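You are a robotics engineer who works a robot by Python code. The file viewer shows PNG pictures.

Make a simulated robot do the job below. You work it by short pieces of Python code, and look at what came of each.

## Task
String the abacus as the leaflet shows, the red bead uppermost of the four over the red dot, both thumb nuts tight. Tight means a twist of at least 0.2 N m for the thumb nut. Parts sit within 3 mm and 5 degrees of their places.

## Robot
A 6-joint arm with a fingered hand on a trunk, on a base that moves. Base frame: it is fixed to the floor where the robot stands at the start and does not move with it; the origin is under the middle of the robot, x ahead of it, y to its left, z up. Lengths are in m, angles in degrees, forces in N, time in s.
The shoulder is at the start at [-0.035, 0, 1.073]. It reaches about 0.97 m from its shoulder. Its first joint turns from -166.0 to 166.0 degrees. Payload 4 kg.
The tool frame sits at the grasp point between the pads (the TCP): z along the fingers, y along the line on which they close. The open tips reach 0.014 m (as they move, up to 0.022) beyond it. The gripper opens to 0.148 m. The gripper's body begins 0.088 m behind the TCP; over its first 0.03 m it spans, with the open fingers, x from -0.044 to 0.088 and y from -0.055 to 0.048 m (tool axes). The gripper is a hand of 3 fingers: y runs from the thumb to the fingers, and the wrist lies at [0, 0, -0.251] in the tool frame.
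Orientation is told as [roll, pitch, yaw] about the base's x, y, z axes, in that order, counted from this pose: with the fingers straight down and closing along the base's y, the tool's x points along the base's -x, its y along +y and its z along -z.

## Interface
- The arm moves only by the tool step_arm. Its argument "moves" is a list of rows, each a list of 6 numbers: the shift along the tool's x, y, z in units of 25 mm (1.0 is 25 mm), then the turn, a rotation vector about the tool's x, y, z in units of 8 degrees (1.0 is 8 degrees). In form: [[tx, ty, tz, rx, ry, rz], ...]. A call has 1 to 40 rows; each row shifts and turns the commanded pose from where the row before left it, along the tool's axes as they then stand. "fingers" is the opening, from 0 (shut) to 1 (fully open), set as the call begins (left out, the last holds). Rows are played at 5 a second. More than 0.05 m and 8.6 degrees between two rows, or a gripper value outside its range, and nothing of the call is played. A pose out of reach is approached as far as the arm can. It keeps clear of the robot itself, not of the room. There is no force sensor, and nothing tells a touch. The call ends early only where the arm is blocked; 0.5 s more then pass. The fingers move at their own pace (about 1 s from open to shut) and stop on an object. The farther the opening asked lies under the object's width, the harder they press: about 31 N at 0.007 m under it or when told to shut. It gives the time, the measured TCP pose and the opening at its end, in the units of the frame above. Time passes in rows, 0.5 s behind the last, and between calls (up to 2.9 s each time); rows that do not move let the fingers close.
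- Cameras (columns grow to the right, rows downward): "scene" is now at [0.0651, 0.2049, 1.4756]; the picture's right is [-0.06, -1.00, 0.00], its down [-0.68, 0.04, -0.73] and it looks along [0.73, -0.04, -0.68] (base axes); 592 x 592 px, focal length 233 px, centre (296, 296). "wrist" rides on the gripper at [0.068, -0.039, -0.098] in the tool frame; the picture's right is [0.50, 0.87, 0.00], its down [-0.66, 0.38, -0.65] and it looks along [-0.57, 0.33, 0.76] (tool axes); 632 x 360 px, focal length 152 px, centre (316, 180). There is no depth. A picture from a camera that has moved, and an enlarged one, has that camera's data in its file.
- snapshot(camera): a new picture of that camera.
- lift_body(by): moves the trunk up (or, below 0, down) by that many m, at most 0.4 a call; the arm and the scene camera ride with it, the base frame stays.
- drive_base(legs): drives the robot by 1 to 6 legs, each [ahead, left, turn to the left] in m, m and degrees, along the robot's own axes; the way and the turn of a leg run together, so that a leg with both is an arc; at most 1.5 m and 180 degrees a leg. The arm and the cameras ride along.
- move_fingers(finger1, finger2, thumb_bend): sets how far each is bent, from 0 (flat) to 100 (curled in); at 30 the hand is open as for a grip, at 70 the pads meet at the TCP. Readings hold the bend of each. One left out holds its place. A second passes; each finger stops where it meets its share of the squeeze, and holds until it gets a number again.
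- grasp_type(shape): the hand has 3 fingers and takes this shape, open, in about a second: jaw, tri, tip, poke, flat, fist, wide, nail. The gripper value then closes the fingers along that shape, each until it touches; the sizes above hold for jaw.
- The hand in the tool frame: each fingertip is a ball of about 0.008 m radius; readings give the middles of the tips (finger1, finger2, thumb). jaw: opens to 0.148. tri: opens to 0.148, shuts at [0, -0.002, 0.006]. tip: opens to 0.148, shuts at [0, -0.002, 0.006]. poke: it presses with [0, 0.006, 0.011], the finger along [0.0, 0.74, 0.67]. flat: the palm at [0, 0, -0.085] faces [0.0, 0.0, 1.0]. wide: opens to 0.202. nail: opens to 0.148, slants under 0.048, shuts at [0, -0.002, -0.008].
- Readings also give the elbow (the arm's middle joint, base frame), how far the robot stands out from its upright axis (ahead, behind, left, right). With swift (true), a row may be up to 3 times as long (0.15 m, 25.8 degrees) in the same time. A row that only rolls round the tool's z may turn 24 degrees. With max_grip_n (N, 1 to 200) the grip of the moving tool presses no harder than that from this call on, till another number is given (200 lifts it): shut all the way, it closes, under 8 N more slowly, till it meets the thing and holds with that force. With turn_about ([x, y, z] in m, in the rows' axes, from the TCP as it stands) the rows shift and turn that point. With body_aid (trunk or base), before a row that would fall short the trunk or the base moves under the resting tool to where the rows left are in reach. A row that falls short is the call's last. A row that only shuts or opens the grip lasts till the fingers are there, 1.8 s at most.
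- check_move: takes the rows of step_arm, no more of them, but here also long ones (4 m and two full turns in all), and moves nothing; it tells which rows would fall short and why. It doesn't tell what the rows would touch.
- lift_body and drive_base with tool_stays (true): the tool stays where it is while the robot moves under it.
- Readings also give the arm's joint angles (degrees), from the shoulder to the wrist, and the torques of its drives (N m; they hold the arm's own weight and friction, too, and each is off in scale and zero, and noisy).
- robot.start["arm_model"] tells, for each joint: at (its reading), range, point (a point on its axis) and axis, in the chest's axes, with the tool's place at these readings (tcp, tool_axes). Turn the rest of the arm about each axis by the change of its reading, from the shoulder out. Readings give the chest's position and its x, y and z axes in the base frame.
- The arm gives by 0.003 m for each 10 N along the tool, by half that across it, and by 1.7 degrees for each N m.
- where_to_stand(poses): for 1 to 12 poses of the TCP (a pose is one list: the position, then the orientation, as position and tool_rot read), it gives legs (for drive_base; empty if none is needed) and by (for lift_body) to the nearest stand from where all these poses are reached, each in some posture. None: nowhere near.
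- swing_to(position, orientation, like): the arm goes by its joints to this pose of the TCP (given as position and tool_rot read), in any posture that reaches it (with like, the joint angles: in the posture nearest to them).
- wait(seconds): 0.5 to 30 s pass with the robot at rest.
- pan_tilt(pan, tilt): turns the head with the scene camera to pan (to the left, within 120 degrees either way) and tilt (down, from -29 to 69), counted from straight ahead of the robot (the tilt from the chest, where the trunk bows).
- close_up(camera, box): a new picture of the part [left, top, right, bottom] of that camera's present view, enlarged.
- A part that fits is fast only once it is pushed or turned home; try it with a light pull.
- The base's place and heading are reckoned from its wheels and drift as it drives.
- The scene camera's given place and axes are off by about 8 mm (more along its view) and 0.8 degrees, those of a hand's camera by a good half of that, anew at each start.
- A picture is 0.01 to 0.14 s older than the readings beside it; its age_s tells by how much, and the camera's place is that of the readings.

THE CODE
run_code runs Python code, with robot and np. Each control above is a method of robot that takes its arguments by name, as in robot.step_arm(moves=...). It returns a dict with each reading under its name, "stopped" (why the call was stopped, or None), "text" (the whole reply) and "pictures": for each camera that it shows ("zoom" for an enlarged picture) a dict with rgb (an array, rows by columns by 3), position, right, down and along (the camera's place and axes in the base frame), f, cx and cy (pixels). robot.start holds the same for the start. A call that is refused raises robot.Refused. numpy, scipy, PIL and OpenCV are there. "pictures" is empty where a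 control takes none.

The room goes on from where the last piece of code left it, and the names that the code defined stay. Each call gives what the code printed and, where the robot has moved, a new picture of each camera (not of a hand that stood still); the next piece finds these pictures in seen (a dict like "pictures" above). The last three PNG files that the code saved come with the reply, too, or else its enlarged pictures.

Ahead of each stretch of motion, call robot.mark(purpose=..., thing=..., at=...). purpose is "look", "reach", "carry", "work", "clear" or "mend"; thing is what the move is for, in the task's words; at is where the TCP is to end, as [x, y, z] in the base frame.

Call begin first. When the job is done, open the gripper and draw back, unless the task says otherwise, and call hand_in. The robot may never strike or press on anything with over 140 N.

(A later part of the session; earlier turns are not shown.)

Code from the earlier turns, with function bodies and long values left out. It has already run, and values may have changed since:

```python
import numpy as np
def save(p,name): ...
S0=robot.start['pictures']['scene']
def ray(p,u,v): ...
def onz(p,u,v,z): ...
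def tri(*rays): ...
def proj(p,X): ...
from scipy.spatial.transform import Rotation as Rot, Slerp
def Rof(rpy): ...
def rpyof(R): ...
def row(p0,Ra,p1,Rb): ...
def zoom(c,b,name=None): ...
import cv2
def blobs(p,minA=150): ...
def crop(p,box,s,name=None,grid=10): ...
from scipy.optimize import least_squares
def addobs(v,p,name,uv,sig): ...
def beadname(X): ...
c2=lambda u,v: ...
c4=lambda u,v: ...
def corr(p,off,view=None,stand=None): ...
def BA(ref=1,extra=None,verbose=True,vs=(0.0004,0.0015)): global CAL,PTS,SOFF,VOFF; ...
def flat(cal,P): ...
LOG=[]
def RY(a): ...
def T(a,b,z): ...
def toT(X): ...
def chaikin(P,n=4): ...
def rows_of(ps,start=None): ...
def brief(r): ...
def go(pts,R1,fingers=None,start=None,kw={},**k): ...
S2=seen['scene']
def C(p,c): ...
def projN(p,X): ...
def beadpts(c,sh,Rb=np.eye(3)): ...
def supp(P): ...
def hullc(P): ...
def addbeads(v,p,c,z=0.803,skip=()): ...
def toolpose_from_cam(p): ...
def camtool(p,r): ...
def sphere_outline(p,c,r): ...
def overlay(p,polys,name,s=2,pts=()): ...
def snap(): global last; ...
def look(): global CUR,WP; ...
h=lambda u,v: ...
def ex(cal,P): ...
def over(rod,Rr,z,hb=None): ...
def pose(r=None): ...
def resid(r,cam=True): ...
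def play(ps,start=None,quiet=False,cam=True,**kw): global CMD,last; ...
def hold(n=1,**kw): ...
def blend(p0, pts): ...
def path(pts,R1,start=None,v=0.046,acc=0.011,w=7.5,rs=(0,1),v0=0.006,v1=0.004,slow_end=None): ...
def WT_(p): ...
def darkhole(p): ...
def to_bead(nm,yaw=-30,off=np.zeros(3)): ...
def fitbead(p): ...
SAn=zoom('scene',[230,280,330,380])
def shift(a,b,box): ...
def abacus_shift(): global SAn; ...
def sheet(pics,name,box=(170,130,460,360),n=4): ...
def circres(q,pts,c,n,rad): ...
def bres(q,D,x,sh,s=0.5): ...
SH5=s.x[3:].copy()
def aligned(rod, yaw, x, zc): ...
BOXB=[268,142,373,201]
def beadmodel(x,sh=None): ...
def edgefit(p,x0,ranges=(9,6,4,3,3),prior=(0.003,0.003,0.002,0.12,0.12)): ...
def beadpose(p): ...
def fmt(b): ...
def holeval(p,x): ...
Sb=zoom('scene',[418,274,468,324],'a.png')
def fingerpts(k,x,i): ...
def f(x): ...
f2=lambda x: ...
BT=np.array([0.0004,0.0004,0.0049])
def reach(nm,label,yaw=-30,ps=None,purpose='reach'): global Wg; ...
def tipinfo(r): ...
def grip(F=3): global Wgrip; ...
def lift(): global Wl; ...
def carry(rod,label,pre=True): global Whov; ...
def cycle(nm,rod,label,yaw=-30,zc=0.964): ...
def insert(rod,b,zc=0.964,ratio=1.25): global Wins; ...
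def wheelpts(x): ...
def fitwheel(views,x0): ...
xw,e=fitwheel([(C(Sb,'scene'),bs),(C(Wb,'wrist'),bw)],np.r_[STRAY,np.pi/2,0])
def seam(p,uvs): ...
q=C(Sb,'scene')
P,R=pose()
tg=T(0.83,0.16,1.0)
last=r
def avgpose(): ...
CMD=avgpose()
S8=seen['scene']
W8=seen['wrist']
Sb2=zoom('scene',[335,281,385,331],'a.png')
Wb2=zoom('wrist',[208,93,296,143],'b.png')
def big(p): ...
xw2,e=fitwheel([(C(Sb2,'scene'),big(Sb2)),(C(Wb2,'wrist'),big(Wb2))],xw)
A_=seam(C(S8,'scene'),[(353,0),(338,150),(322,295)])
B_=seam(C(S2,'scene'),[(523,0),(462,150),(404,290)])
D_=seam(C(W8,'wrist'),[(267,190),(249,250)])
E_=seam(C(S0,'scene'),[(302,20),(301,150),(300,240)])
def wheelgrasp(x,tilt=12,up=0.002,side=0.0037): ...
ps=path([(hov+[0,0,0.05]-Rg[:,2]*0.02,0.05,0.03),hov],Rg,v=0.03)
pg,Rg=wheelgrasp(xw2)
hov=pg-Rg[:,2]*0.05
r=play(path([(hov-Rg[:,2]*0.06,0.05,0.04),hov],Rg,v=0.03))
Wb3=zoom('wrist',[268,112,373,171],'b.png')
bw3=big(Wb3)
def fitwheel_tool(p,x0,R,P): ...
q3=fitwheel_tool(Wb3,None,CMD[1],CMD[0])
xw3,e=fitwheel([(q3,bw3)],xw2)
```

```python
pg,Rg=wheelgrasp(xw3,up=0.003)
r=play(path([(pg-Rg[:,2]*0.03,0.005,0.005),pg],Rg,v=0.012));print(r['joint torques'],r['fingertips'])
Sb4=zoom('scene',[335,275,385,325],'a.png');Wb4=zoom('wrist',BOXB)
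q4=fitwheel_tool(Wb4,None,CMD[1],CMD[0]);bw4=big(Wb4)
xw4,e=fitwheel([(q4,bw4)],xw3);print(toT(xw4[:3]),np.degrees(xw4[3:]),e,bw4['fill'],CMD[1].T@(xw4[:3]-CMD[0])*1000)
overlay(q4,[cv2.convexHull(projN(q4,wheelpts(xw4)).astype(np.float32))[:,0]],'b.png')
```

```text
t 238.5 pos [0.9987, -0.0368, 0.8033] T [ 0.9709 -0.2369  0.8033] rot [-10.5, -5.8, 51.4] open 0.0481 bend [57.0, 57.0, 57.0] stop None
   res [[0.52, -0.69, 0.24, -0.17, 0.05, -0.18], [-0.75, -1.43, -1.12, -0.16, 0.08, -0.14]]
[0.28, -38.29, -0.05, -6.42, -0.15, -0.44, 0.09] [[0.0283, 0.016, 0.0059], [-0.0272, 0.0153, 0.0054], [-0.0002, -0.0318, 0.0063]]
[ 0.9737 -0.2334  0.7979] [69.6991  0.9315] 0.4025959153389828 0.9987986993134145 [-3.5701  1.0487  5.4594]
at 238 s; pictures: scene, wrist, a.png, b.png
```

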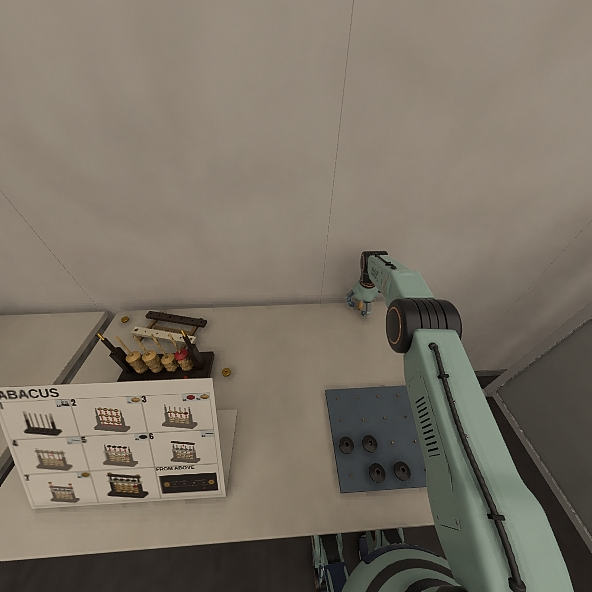

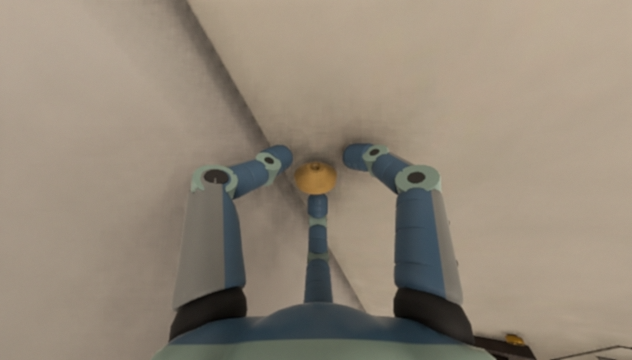

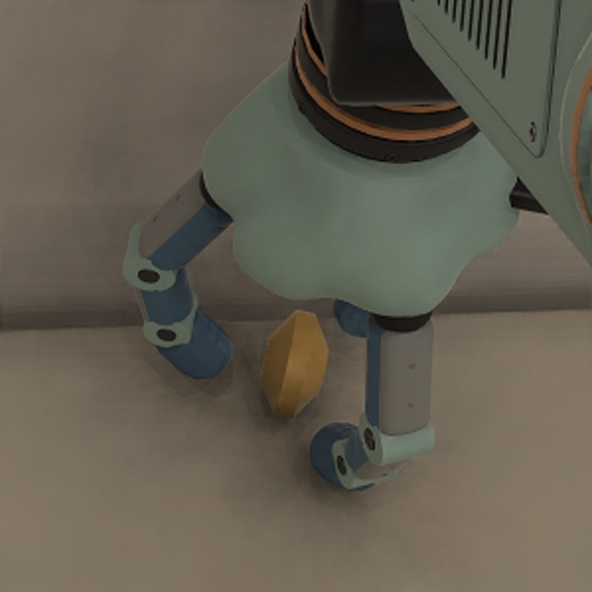

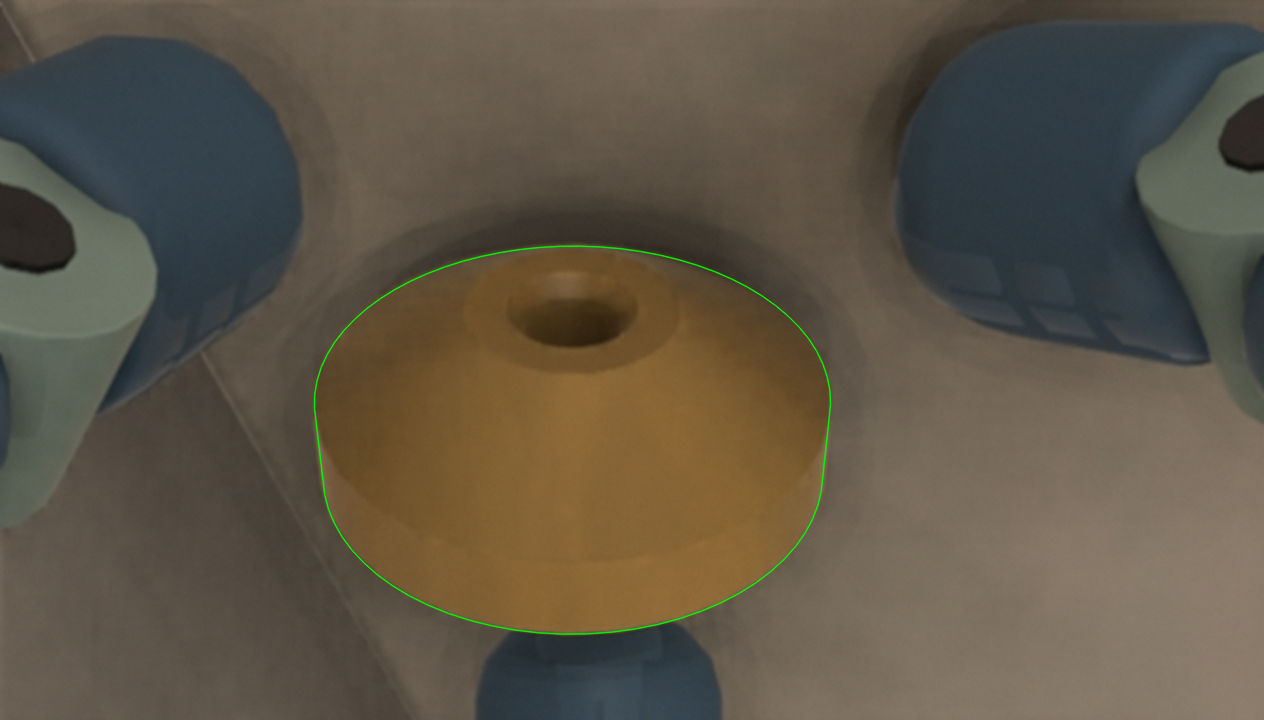

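```python
P,R=pose();tg=P+R@np.array([-0.0007,-0.0012,0.0002])
r=play([(tg,R)],quiet=True,cam=False)
r=hold(1,fingers=0.0,max_grip_n=3,quiet=True);print(r['clock'],r['opening'],r['fingertips'],r['bend'])
Sb5=zoom('scene',[335,275,385,325],'a.png');Wb5=zoom('wrist',BOXB);overlay(Wb5,[],'b.png')
```

```text
240.7 0.0227 [[0.0154, 0.0078, 0.0062], [-0.016, 0.0081, 0.006], [-0.0002, -0.0189, 0.0065]] [65.0, 65.0, 63.0]
at 241 s; pictures: scene, wrist, a.png, b.png
```

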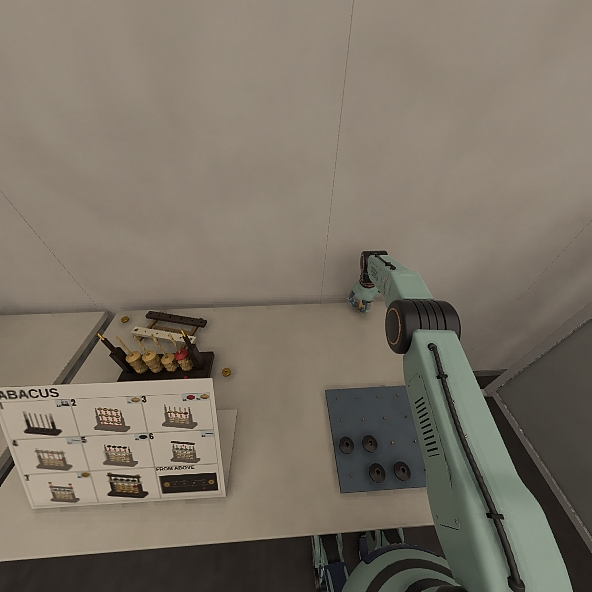

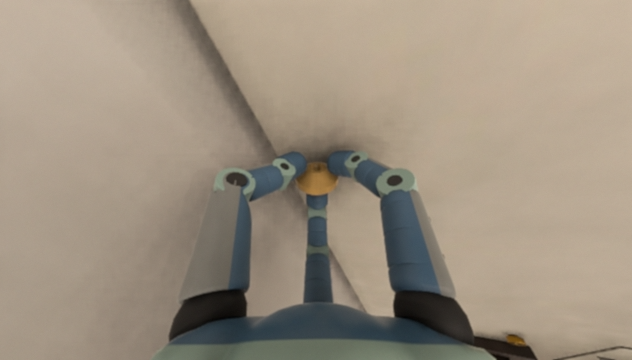

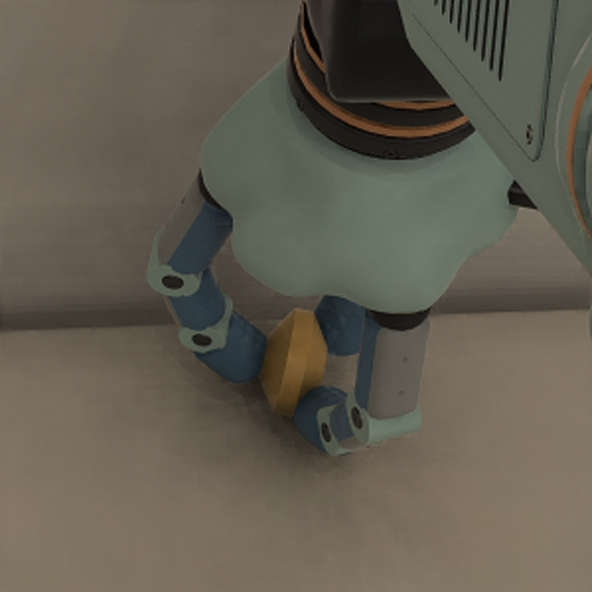

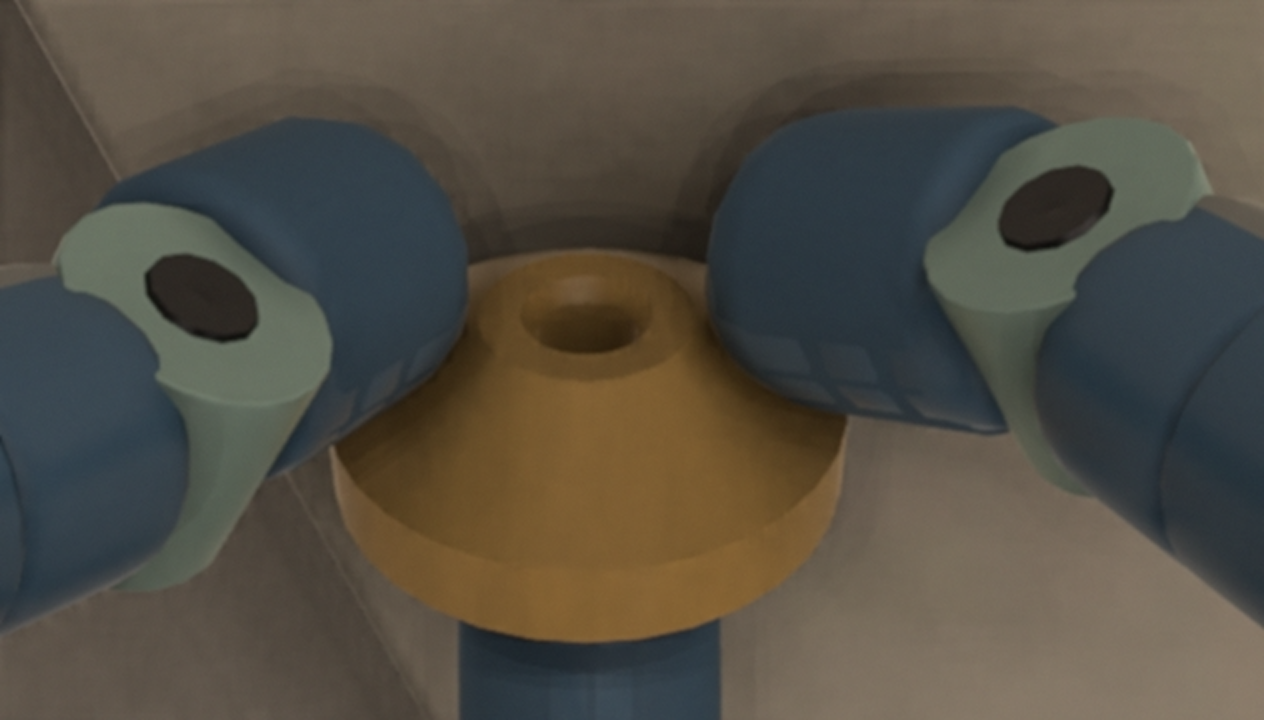

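```python
P,R=pose();cw=np.array([-0.003,0.0017,0.0053])
u=T(np.cos(np.radians(-21)),np.sin(np.radians(-21)),0)
Rl=Rot.from_rotvec(u*np.radians(28)).as_matrix()@RY(39)
cl=T(0.76,0.02,0.8015);pl=cl-Rl@cw
pre=[(P+[0,0,0.003],R),(P+[0,0,0.008],R)]
ps=pre+path([(P+[0,0,0.022],0.012,0.02),(T(0.86,-0.17,0.825),0.06,0.06),(pl+[0,0,0.02],0.03,0.014),pl],Rl,start=pre[-1],v=0.03,acc=0.007,rs=(0.2,0.85),slow_end=(0.008,0.006))
print(len(ps),robot.check_move(moves=rows_of(ps))['text'])
robot.mark(purpose='mend',thing='stray tan bead, laid flat for a new grip',at=[float(x) for x in pl])
r=play(ps);print(r['fingertips'],r['joint torques'])
Wb6=zoom('wrist',BOXB);overlay(Wb6,[],'b.png')
uv=proj(C(seen['scene'],'scene'),cl);zoom('scene',[uv[0]-35,uv[1]-45,uv[0]+35,uv[1]+25],'a.png')
```

```text
18 every row is in reach
fingertips at the last pose, as now bent (base frame): [[0.723, 0.163, 0.796], [0.742, 0.185, 0.809], [0.754, 0.158, 0.796]]
t 244.9 pos [0.7387, 0.1677, 0.8071] T [0.7573 0.0157 0.8071] rot [15.2, -23.5, 47.4] open 0.0224 bend [64.0, 65.0, 63.0] stop None
   res [[-0.82, 0.74, 2.54, -0.17, 0.54, 0.11], [-0.53, 1.41, 0.9, -0.2, 0.49, 0.11]]
[[0.0156, 0.009, 0.006], [-0.0157, 0.0086, 0.0059], [-0.0002, -0.0189, 0.0065]] [-0.72, -28.3, -0.03, -4.09, 0.22, 0.07, 0.04]
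at 245 s; pictures: scene, wrist, b.png, a.png
```

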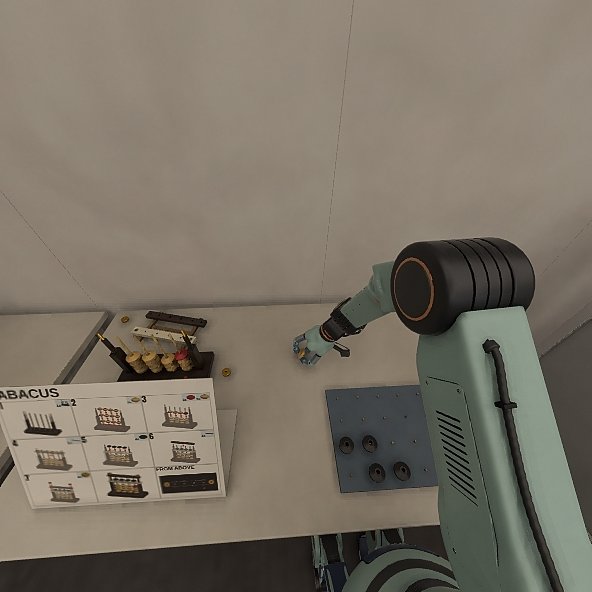

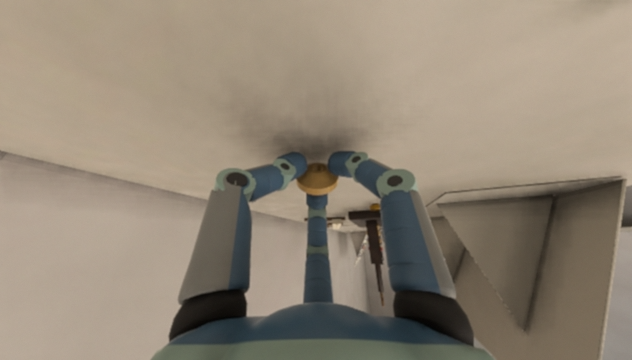

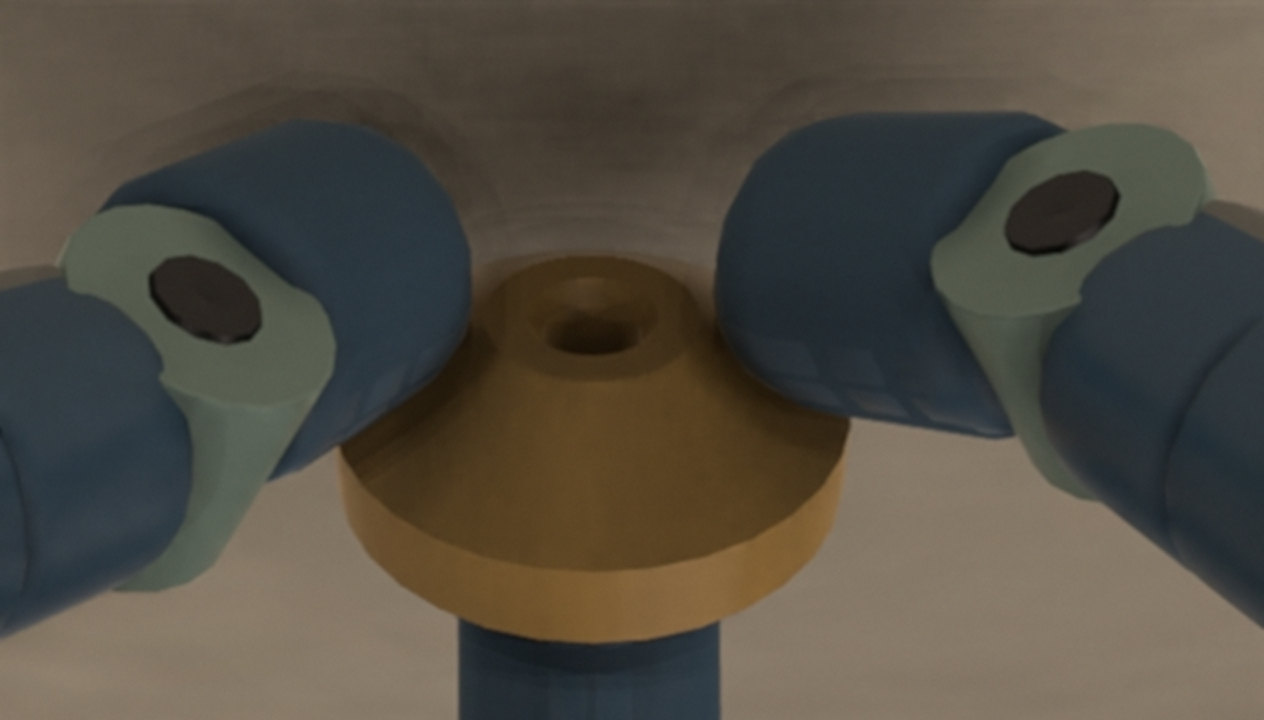

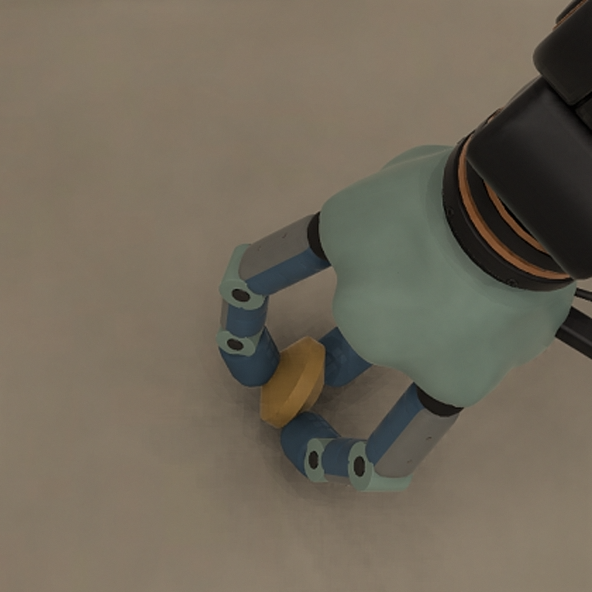

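```python
P,R=pose();tg=P-[0,0,0.001]
r=play([(tg,R)]*3,fingers=0.45);print(r['fingertips'])
Wb7=zoom('wrist',[240,100,400,190]);overlay(Wb7,[],'b.png')
Sb7=zoom('scene',[uv[0]-35,uv[1]-45,uv[0]+35,uv[1]+25],'a.png')
```

```text
t 246.1 pos [0.7407, 0.1664, 0.8064] T [0.759  0.0141 0.8064] rot [14.8, -23.3, 47.5] open 0.0665 bend [52.0, 52.0, 52.0] stop None
   res [[1.18, -0.56, 2.84, -0.56, 0.41, 0.04], [-0.26, 1.22, 1.94, -0.64, 0.48, 0.13]]
[[0.0366, 0.0215, 0.0054], [-0.0346, 0.0205, 0.0063], [0.0, -0.0412, 0.0062]]
at 246 s; pictures: scene, wrist, b.png, a.png
```

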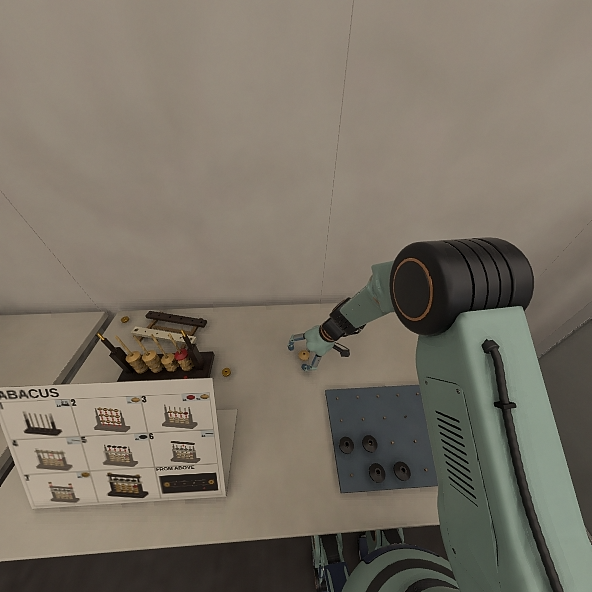

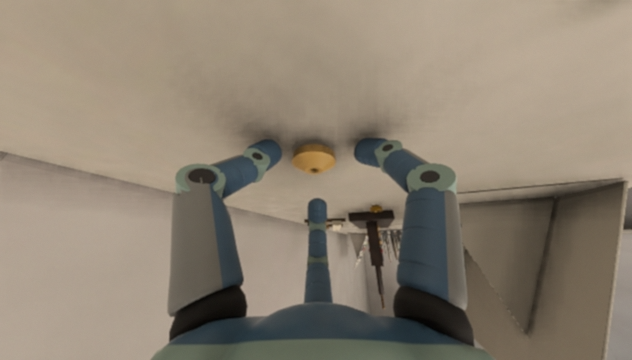

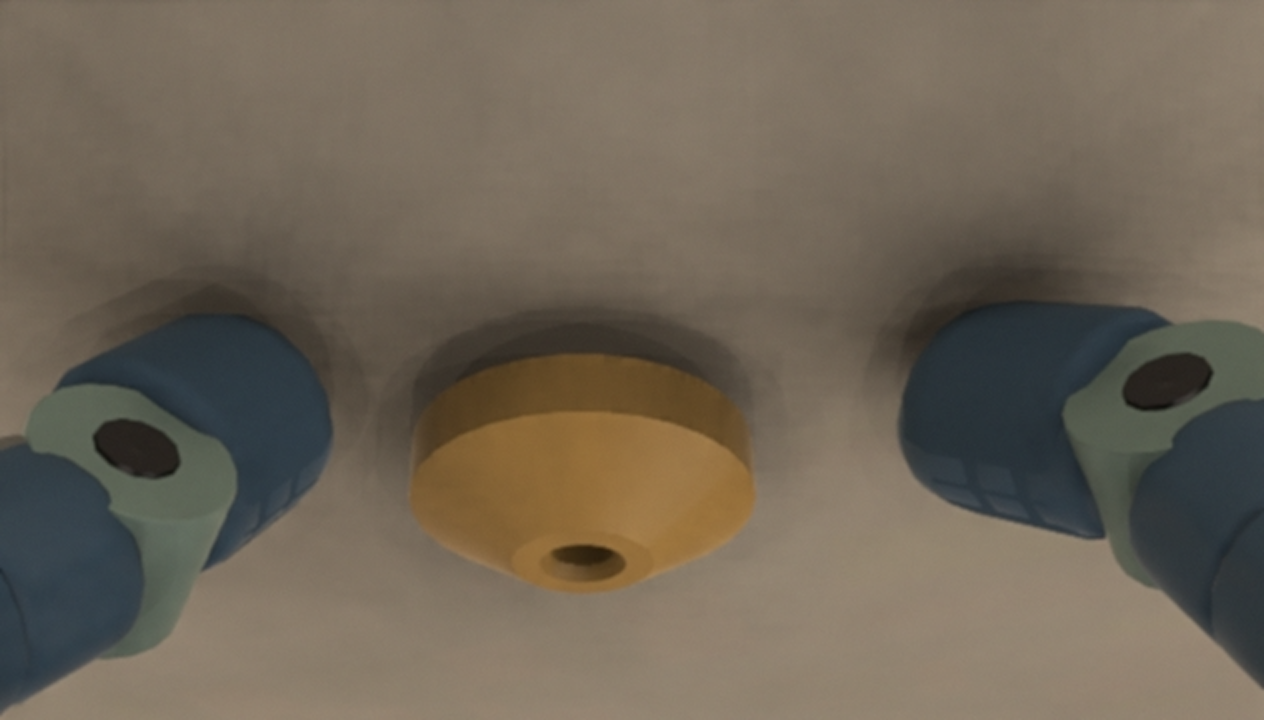

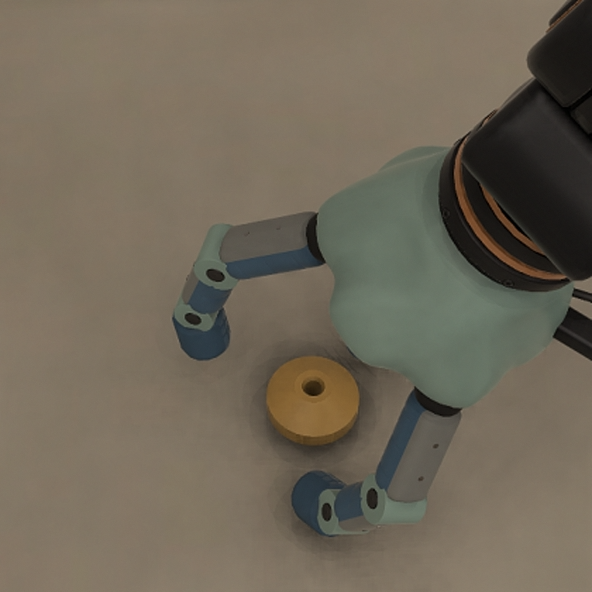

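```python
Pm,Rm=avgpose()
q7=fitwheel_tool(Wb7,None,Rm,Pm)
f=lambda x:np.concatenate([(supp(projN(q,beadpts(x,SH5[:4])))-(supp(b['cont'])+0.2))*w for q,b,w in [(q7,big(Wb7),1),(C(Sb7,'scene'),big(Sb7),0.3)]])
s=least_squares(f,cl,x_scale=1e-3);xb=s.x;print(toT(xb),np.std(s.fun),toT(tri(ray(q7,*big(Wb7)['uv']),ray(C(Sb7,'scene'),*big(Sb7)['uv']))[0]))
Ru=RY(30);tg=xb-Ru@BT-np.array([0,0.0003,0.0015])+[0,0,0.002]
P,R=pose();print(toT(tg),toT(P))
ps=path([((P+tg)/2+[0,0,0.011],0.01,0.01),tg],Ru,v=0.01,w=6.5)
r=play(ps);Wg=zoom('wrist',BOXB);bp=beadpose(Wg);print(fmt(bp),r['fingertips'],r['joint torques'])
overlay(Wg,[],'a.png',pts=projN(WT_(Wg),beadmodel(bp[0])[0]))
```

```text
[0.7598 0.0121 0.7907] 0.5458180716905463 [0.7598 0.0123 0.7891]
[0.7603 0.0117 0.7961] [0.758  0.0148 0.8036]
t 247.6 pos [0.741, 0.1644, 0.7979] T [0.7589 0.012  0.7979] rot [-0.1, 0.0, 41.6] open 0.0666 bend [52.0, 52.0, 52.0] stop None
   res [[-1.42, 0.08, 1.82, -0.07, -0.07, -0.0], [-0.78, -1.54, 0.55, -0.25, 0.03, -0.06]]
[-0.4  0.7  5.8] mm tilt [-0.6  0.2] q 0.84 [[0.0366, 0.0215, 0.0054], [-0.036, 0.0208, 0.006], [0.0, -0.0412, 0.0062]] [-1.39, -29.96, -0.25, -5.0, -0.06, -0.06, 0.02]
at 248 s; pictures: scene, wrist, a.png
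```

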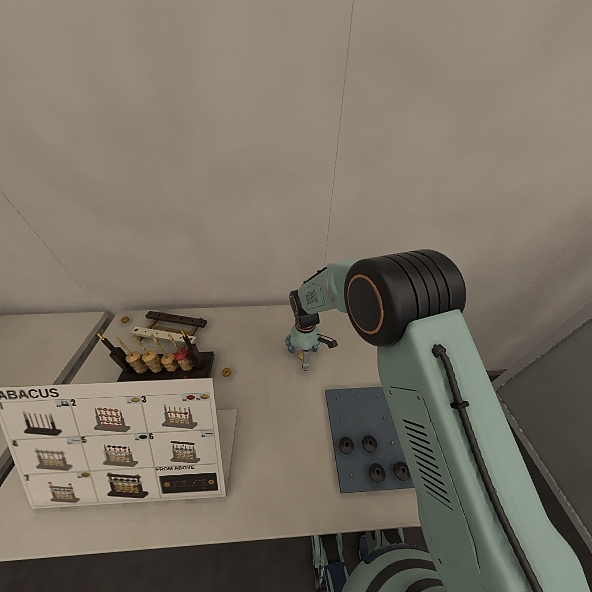

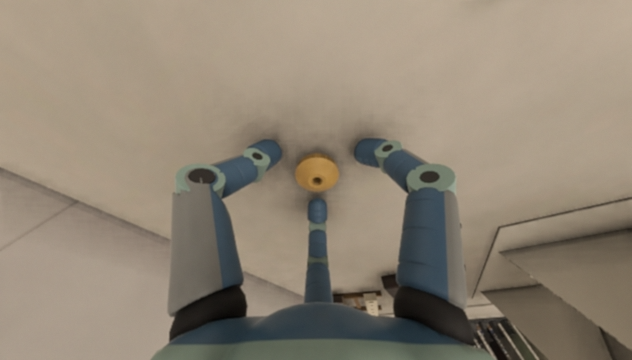

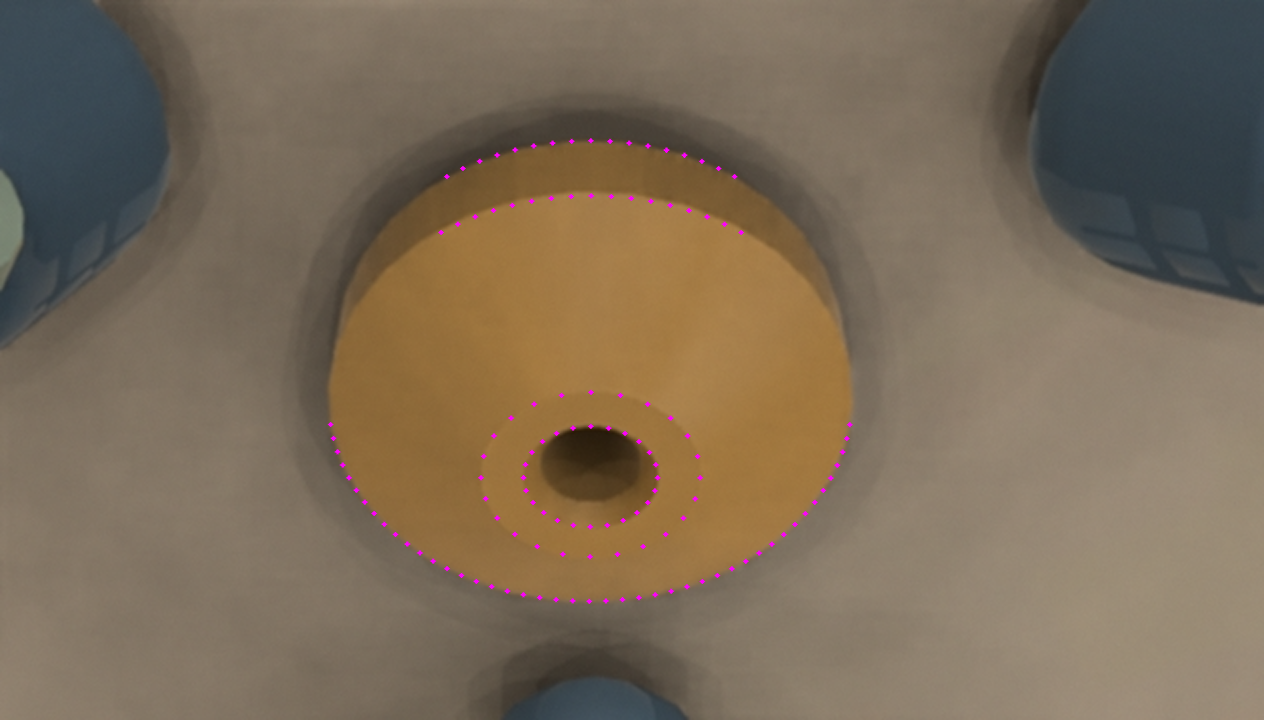

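```python
P,R=pose();d=R@(bp[0][:3]-BT)*0.8
r=play([(P+d,R)],quiet=True,cam=False)
bp=grip()
assert np.degrees(np.hypot(*bp[0][3:]))<2.5 and np.hypot(bp[0][0]-.0005,bp[0][1]-.0005)<0.002 and bp[0][2]<0.0064
print([ (l['clock'],toT(l['elbow']).round(3),toT(l['position']).round(3)) for l in LOG[-12:-6]])
re=toT(np.r_[last['robot x, y, heading'][:2],0]);print(re,last['robot x, y, heading'])
P,R=pose();tg=T(0.728,0.345-(0.455-re[1]),1.045)
pre=[(P+[0,0,0.004],R),(P+[0,0,0.012],R)]
ps=pre+path([(P+[0,0,0.10],0.06,0.08),tg],R,start=pre[-1],v0=0.01)
robot.mark(purpose='carry',thing='tan bead 15 onto the second rod',at=[float(PTS['r1'][0]),float(PTS['r1'][1]),0.9695])
r=play(ps);Whov=zoom('wrist',BOXB);bp=beadpose(Whov);print(fmt(bp),tipinfo(r))
```

```text
grip t 249.5 open 0.0314 [0.9 1.2 5.3] mm tilt [-0.3 -0. ] q 0.86 rho [26.2 23.5 23.2] z [6.3 6.  5.9]
[(225.2, array([0.436, 0.316, 1.348]), array([0.733, 0.472, 1.004])), (226.5, array([0.442, 0.322, 1.338]), array([0.732, 0.472, 0.971])), (230.1, array([0.49 , 0.194, 1.306]), array([0.831, 0.159, 1.   ])), (237.0, array([ 0.58 , -0.178,  1.186]), array([ 0.959, -0.236,  0.852])), (238.5, array([ 0.589, -0.178,  1.142]), array([ 0.971, -0.237,  0.803])), (239.0, array([ 0.586, -0.18 ,  1.137]), array([ 0.971, -0.237,  0.803]))]
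[ 0.2587 -0.141   0.    ] [0.2818, -0.0861, 12.0]
t 252.8 pos [0.7633, -0.1001, 1.0466] T [ 0.7276 -0.2515  1.0466] rot [0.0, -0.1, 41.6] open 0.0321 bend [60.0, 61.0, 62.0] stop None
   res [[-0.3, -0.61, 1.6, 0.07, -0.07, -0.0], [-1.68, -1.05, 0.21, -0.15, -0.06, -0.08]]
[0.7 1.2 5.5] mm tilt [-0.9 -0.8] q 0.78 rho [26.2 24.  23.4] z [6.3 6.  6.1]
at 253 s; pictures: scene, wrist, 366_zoom.png, 369_zoom.png
```

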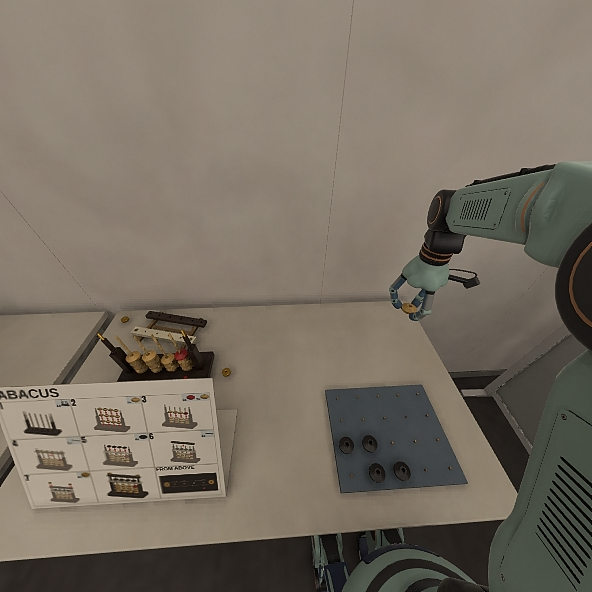

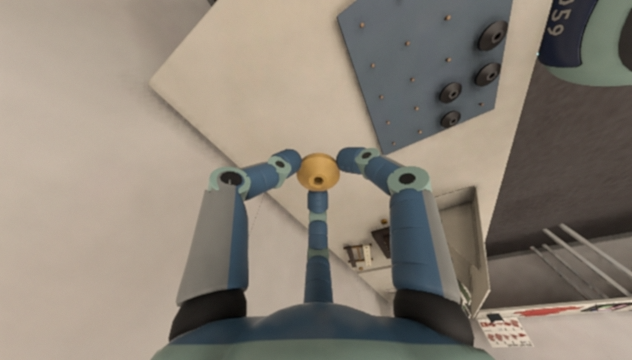

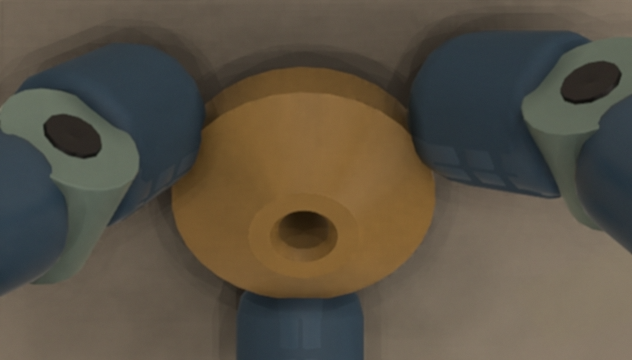

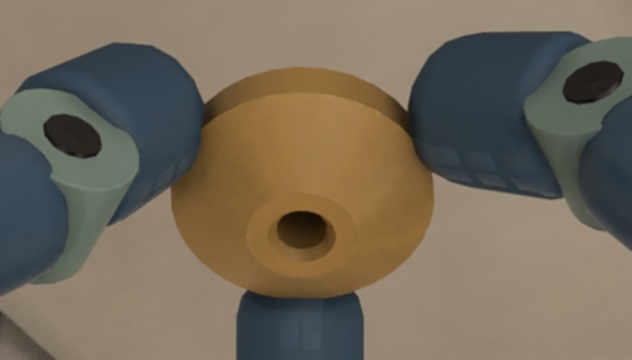

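```python
r=robot.drive_base(legs=[[0.002,0.596,0.0]]);last=r;print(r['text'])
CMD=avgpose();print(toT(CMD[0]),rpyof(CMD[1]),toT(np.r_[last['robot x, y, heading'][:2],0]))
Whov=zoom('wrist',BOXB);bp=beadpose(Whov);print(fmt(bp),tipinfo(r))
```

```text
clock: 258.4
position: [0.6437, 0.4816, 1.046]
tool_rot: [-0.2, 0.1, 41.9]
opening: 0.0332
shape: jaw
bend: [61.0, 61.0, 61.0]
fingertips: [[0.0226, 0.0133, 0.0063], [-0.0207, 0.0121, 0.006], [0.0, -0.0234, 0.0061]]
joint angles: [13.8, 14.4, 0.0, 89.6, 2.3, 66.5, -134.2]
joint torques: [1.06, -23.78, -0.27, -6.33, -0.02, -0.03, 0.04]
elbow: [0.3099, 0.4949, 1.3968]
trunk travel left (down, up): [-0.225, 0.092]
robot x, y, heading: [0.1598, 0.4941, 12.1]
stands out: [0.52, 0.302, 0.339, 0.26]
chest position: [0.0955, 0.4794, 1.0777]
chest axes: [[0.9635, 0.2081, -0.1686], [-0.2111, 0.9775, -0.0001], [0.1648, 0.0357, 0.9857]]
head pan, tilt: [-3.2, 43.2]
[0.7269 0.3423 1.0456] [-0.2342  0.1263 41.9295] [0.2559 0.4519 0.    ]
[1.  0.7 4.6] mm tilt [-0.5 -0.1] q 0.83 rho [26.2 24.  23.4] z [6.3 6.  6.1]
at 258 s; pictures: scene, wrist, 373_zoom.png
```

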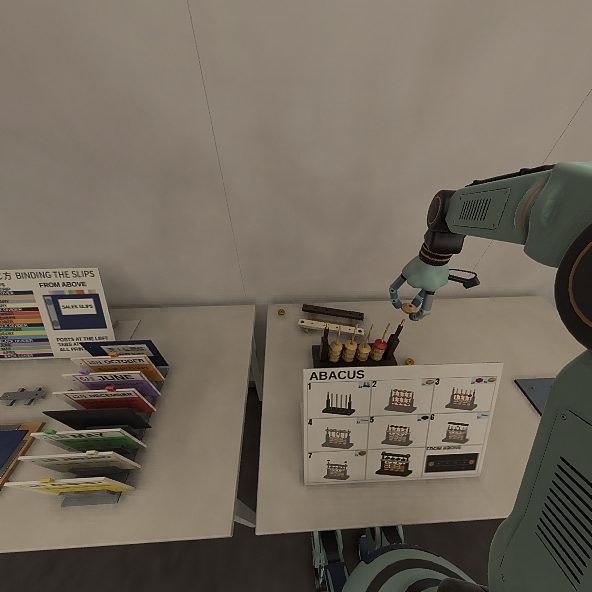

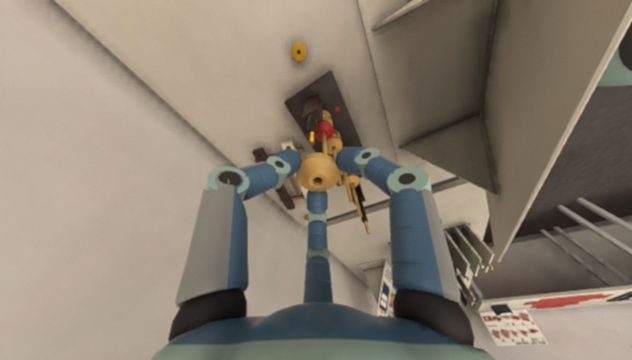

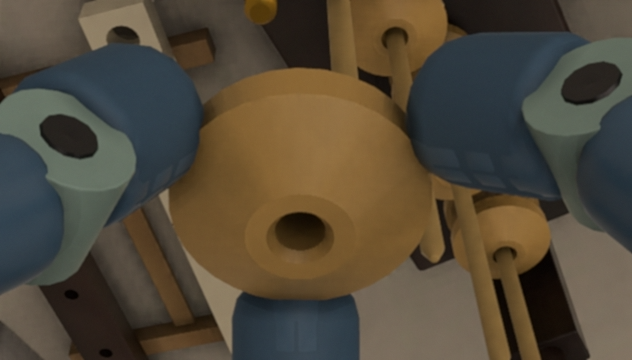

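```python
r=robot.wait(seconds=0.5);last=r
CMD=avgpose();print(toT(CMD[0]),rpyof(CMD[1]),r['robot x, y, heading'],r['chest position'])
W9a=zoom('wrist',[235,95,375,175]);W9b=zoom('wrist',[245,165,385,245]);W9c=zoom('wrist',[250,25,355,85]);S9=zoom('scene',[295,280,425,390])
def inbase(p,pose_=None):
    P,R=pose_ or CMD;return fitwheel_tool(p,None,R,P)
ALL=['r0','r1','r2','r3','sR','sL','t0','t1','t2','t3','t4','t5','m0','m1','m3','m4','m5','n1','n2']
for p,n in [(W9a,'a.png'),(W9b,'b.png')]:
    q=inbase(p);overlay(q,[],n,pts=[proj(q,PTS[k]) for k in ALL]);print({k:(proj(q,PTS[k])*2).round().tolist() for k in ALL if 0<proj(q,PTS[k])[0]<632 and 0<proj(q,PTS[k])[1]<360})
q=C(S9,'scene');overlay(q,[],'c.png',pts=[proj(q,PTS[k]) for k in ALL]);print({k:(proj(q,PTS[k])*2).round().tolist() for k in ALL})
```

```text
[0.7269 0.3421 1.0456] [-0.2253  0.1231 41.9288] [0.1598, 0.494, 12.1] [0.0956, 0.4793, 1.0777]
{'r0': [863.0, 637.0], 'sR': [738.0, 487.0], 't0': [250.0, 568.0], 't1': [309.0, 669.0], 'm0': [511.0, 503.0], 'm1': [556.0, 611.0]}
{'r0': [773.0, 7.0], 'r1': [895.0, 204.0], 'r2': [991.0, 361.0], 'r3': [1070.0, 489.0], 'sL': [1140.0, 633.0], 't1': [219.0, 39.0], 't2': [284.0, 149.0], 't3': [339.0, 246.0], 't4': [389.0, 332.0], 't5': [425.0, 394.0], 'm3': [560.0, 202.0], 'm4': [598.0, 293.0], 'm5': [629.0, 359.0], 'n2': [581.0, 492.0]}
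{'r0': [840.0, 490.0], 'r1': [692.0, 496.0], 'r2': [544.0, 501.0], 'r3': [393.0, 506.0], 'sR': [971.0, 457.0], 'sL': [275.0, 482.0], 't0': [575.0, 415.0], 't1': [487.0, 402.0], 't2': [379.0, 385.0], 't3': [272.0, 369.0], 't4': [166.0, 353.0], 't5': [82.0, 340.0], 'm0': [575.0, 563.0], 'm1': [479.0, 547.0], 'm3': [251.0, 510.0], 'm4': [138.0, 492.0], 'm5': [47.0, 480.0], 'n1': [1035.0, 840.0], 'n2': [-139.0, 384.0]}
at 259 s; pictures: scene, wrist, a.png, b.png, c.png
```

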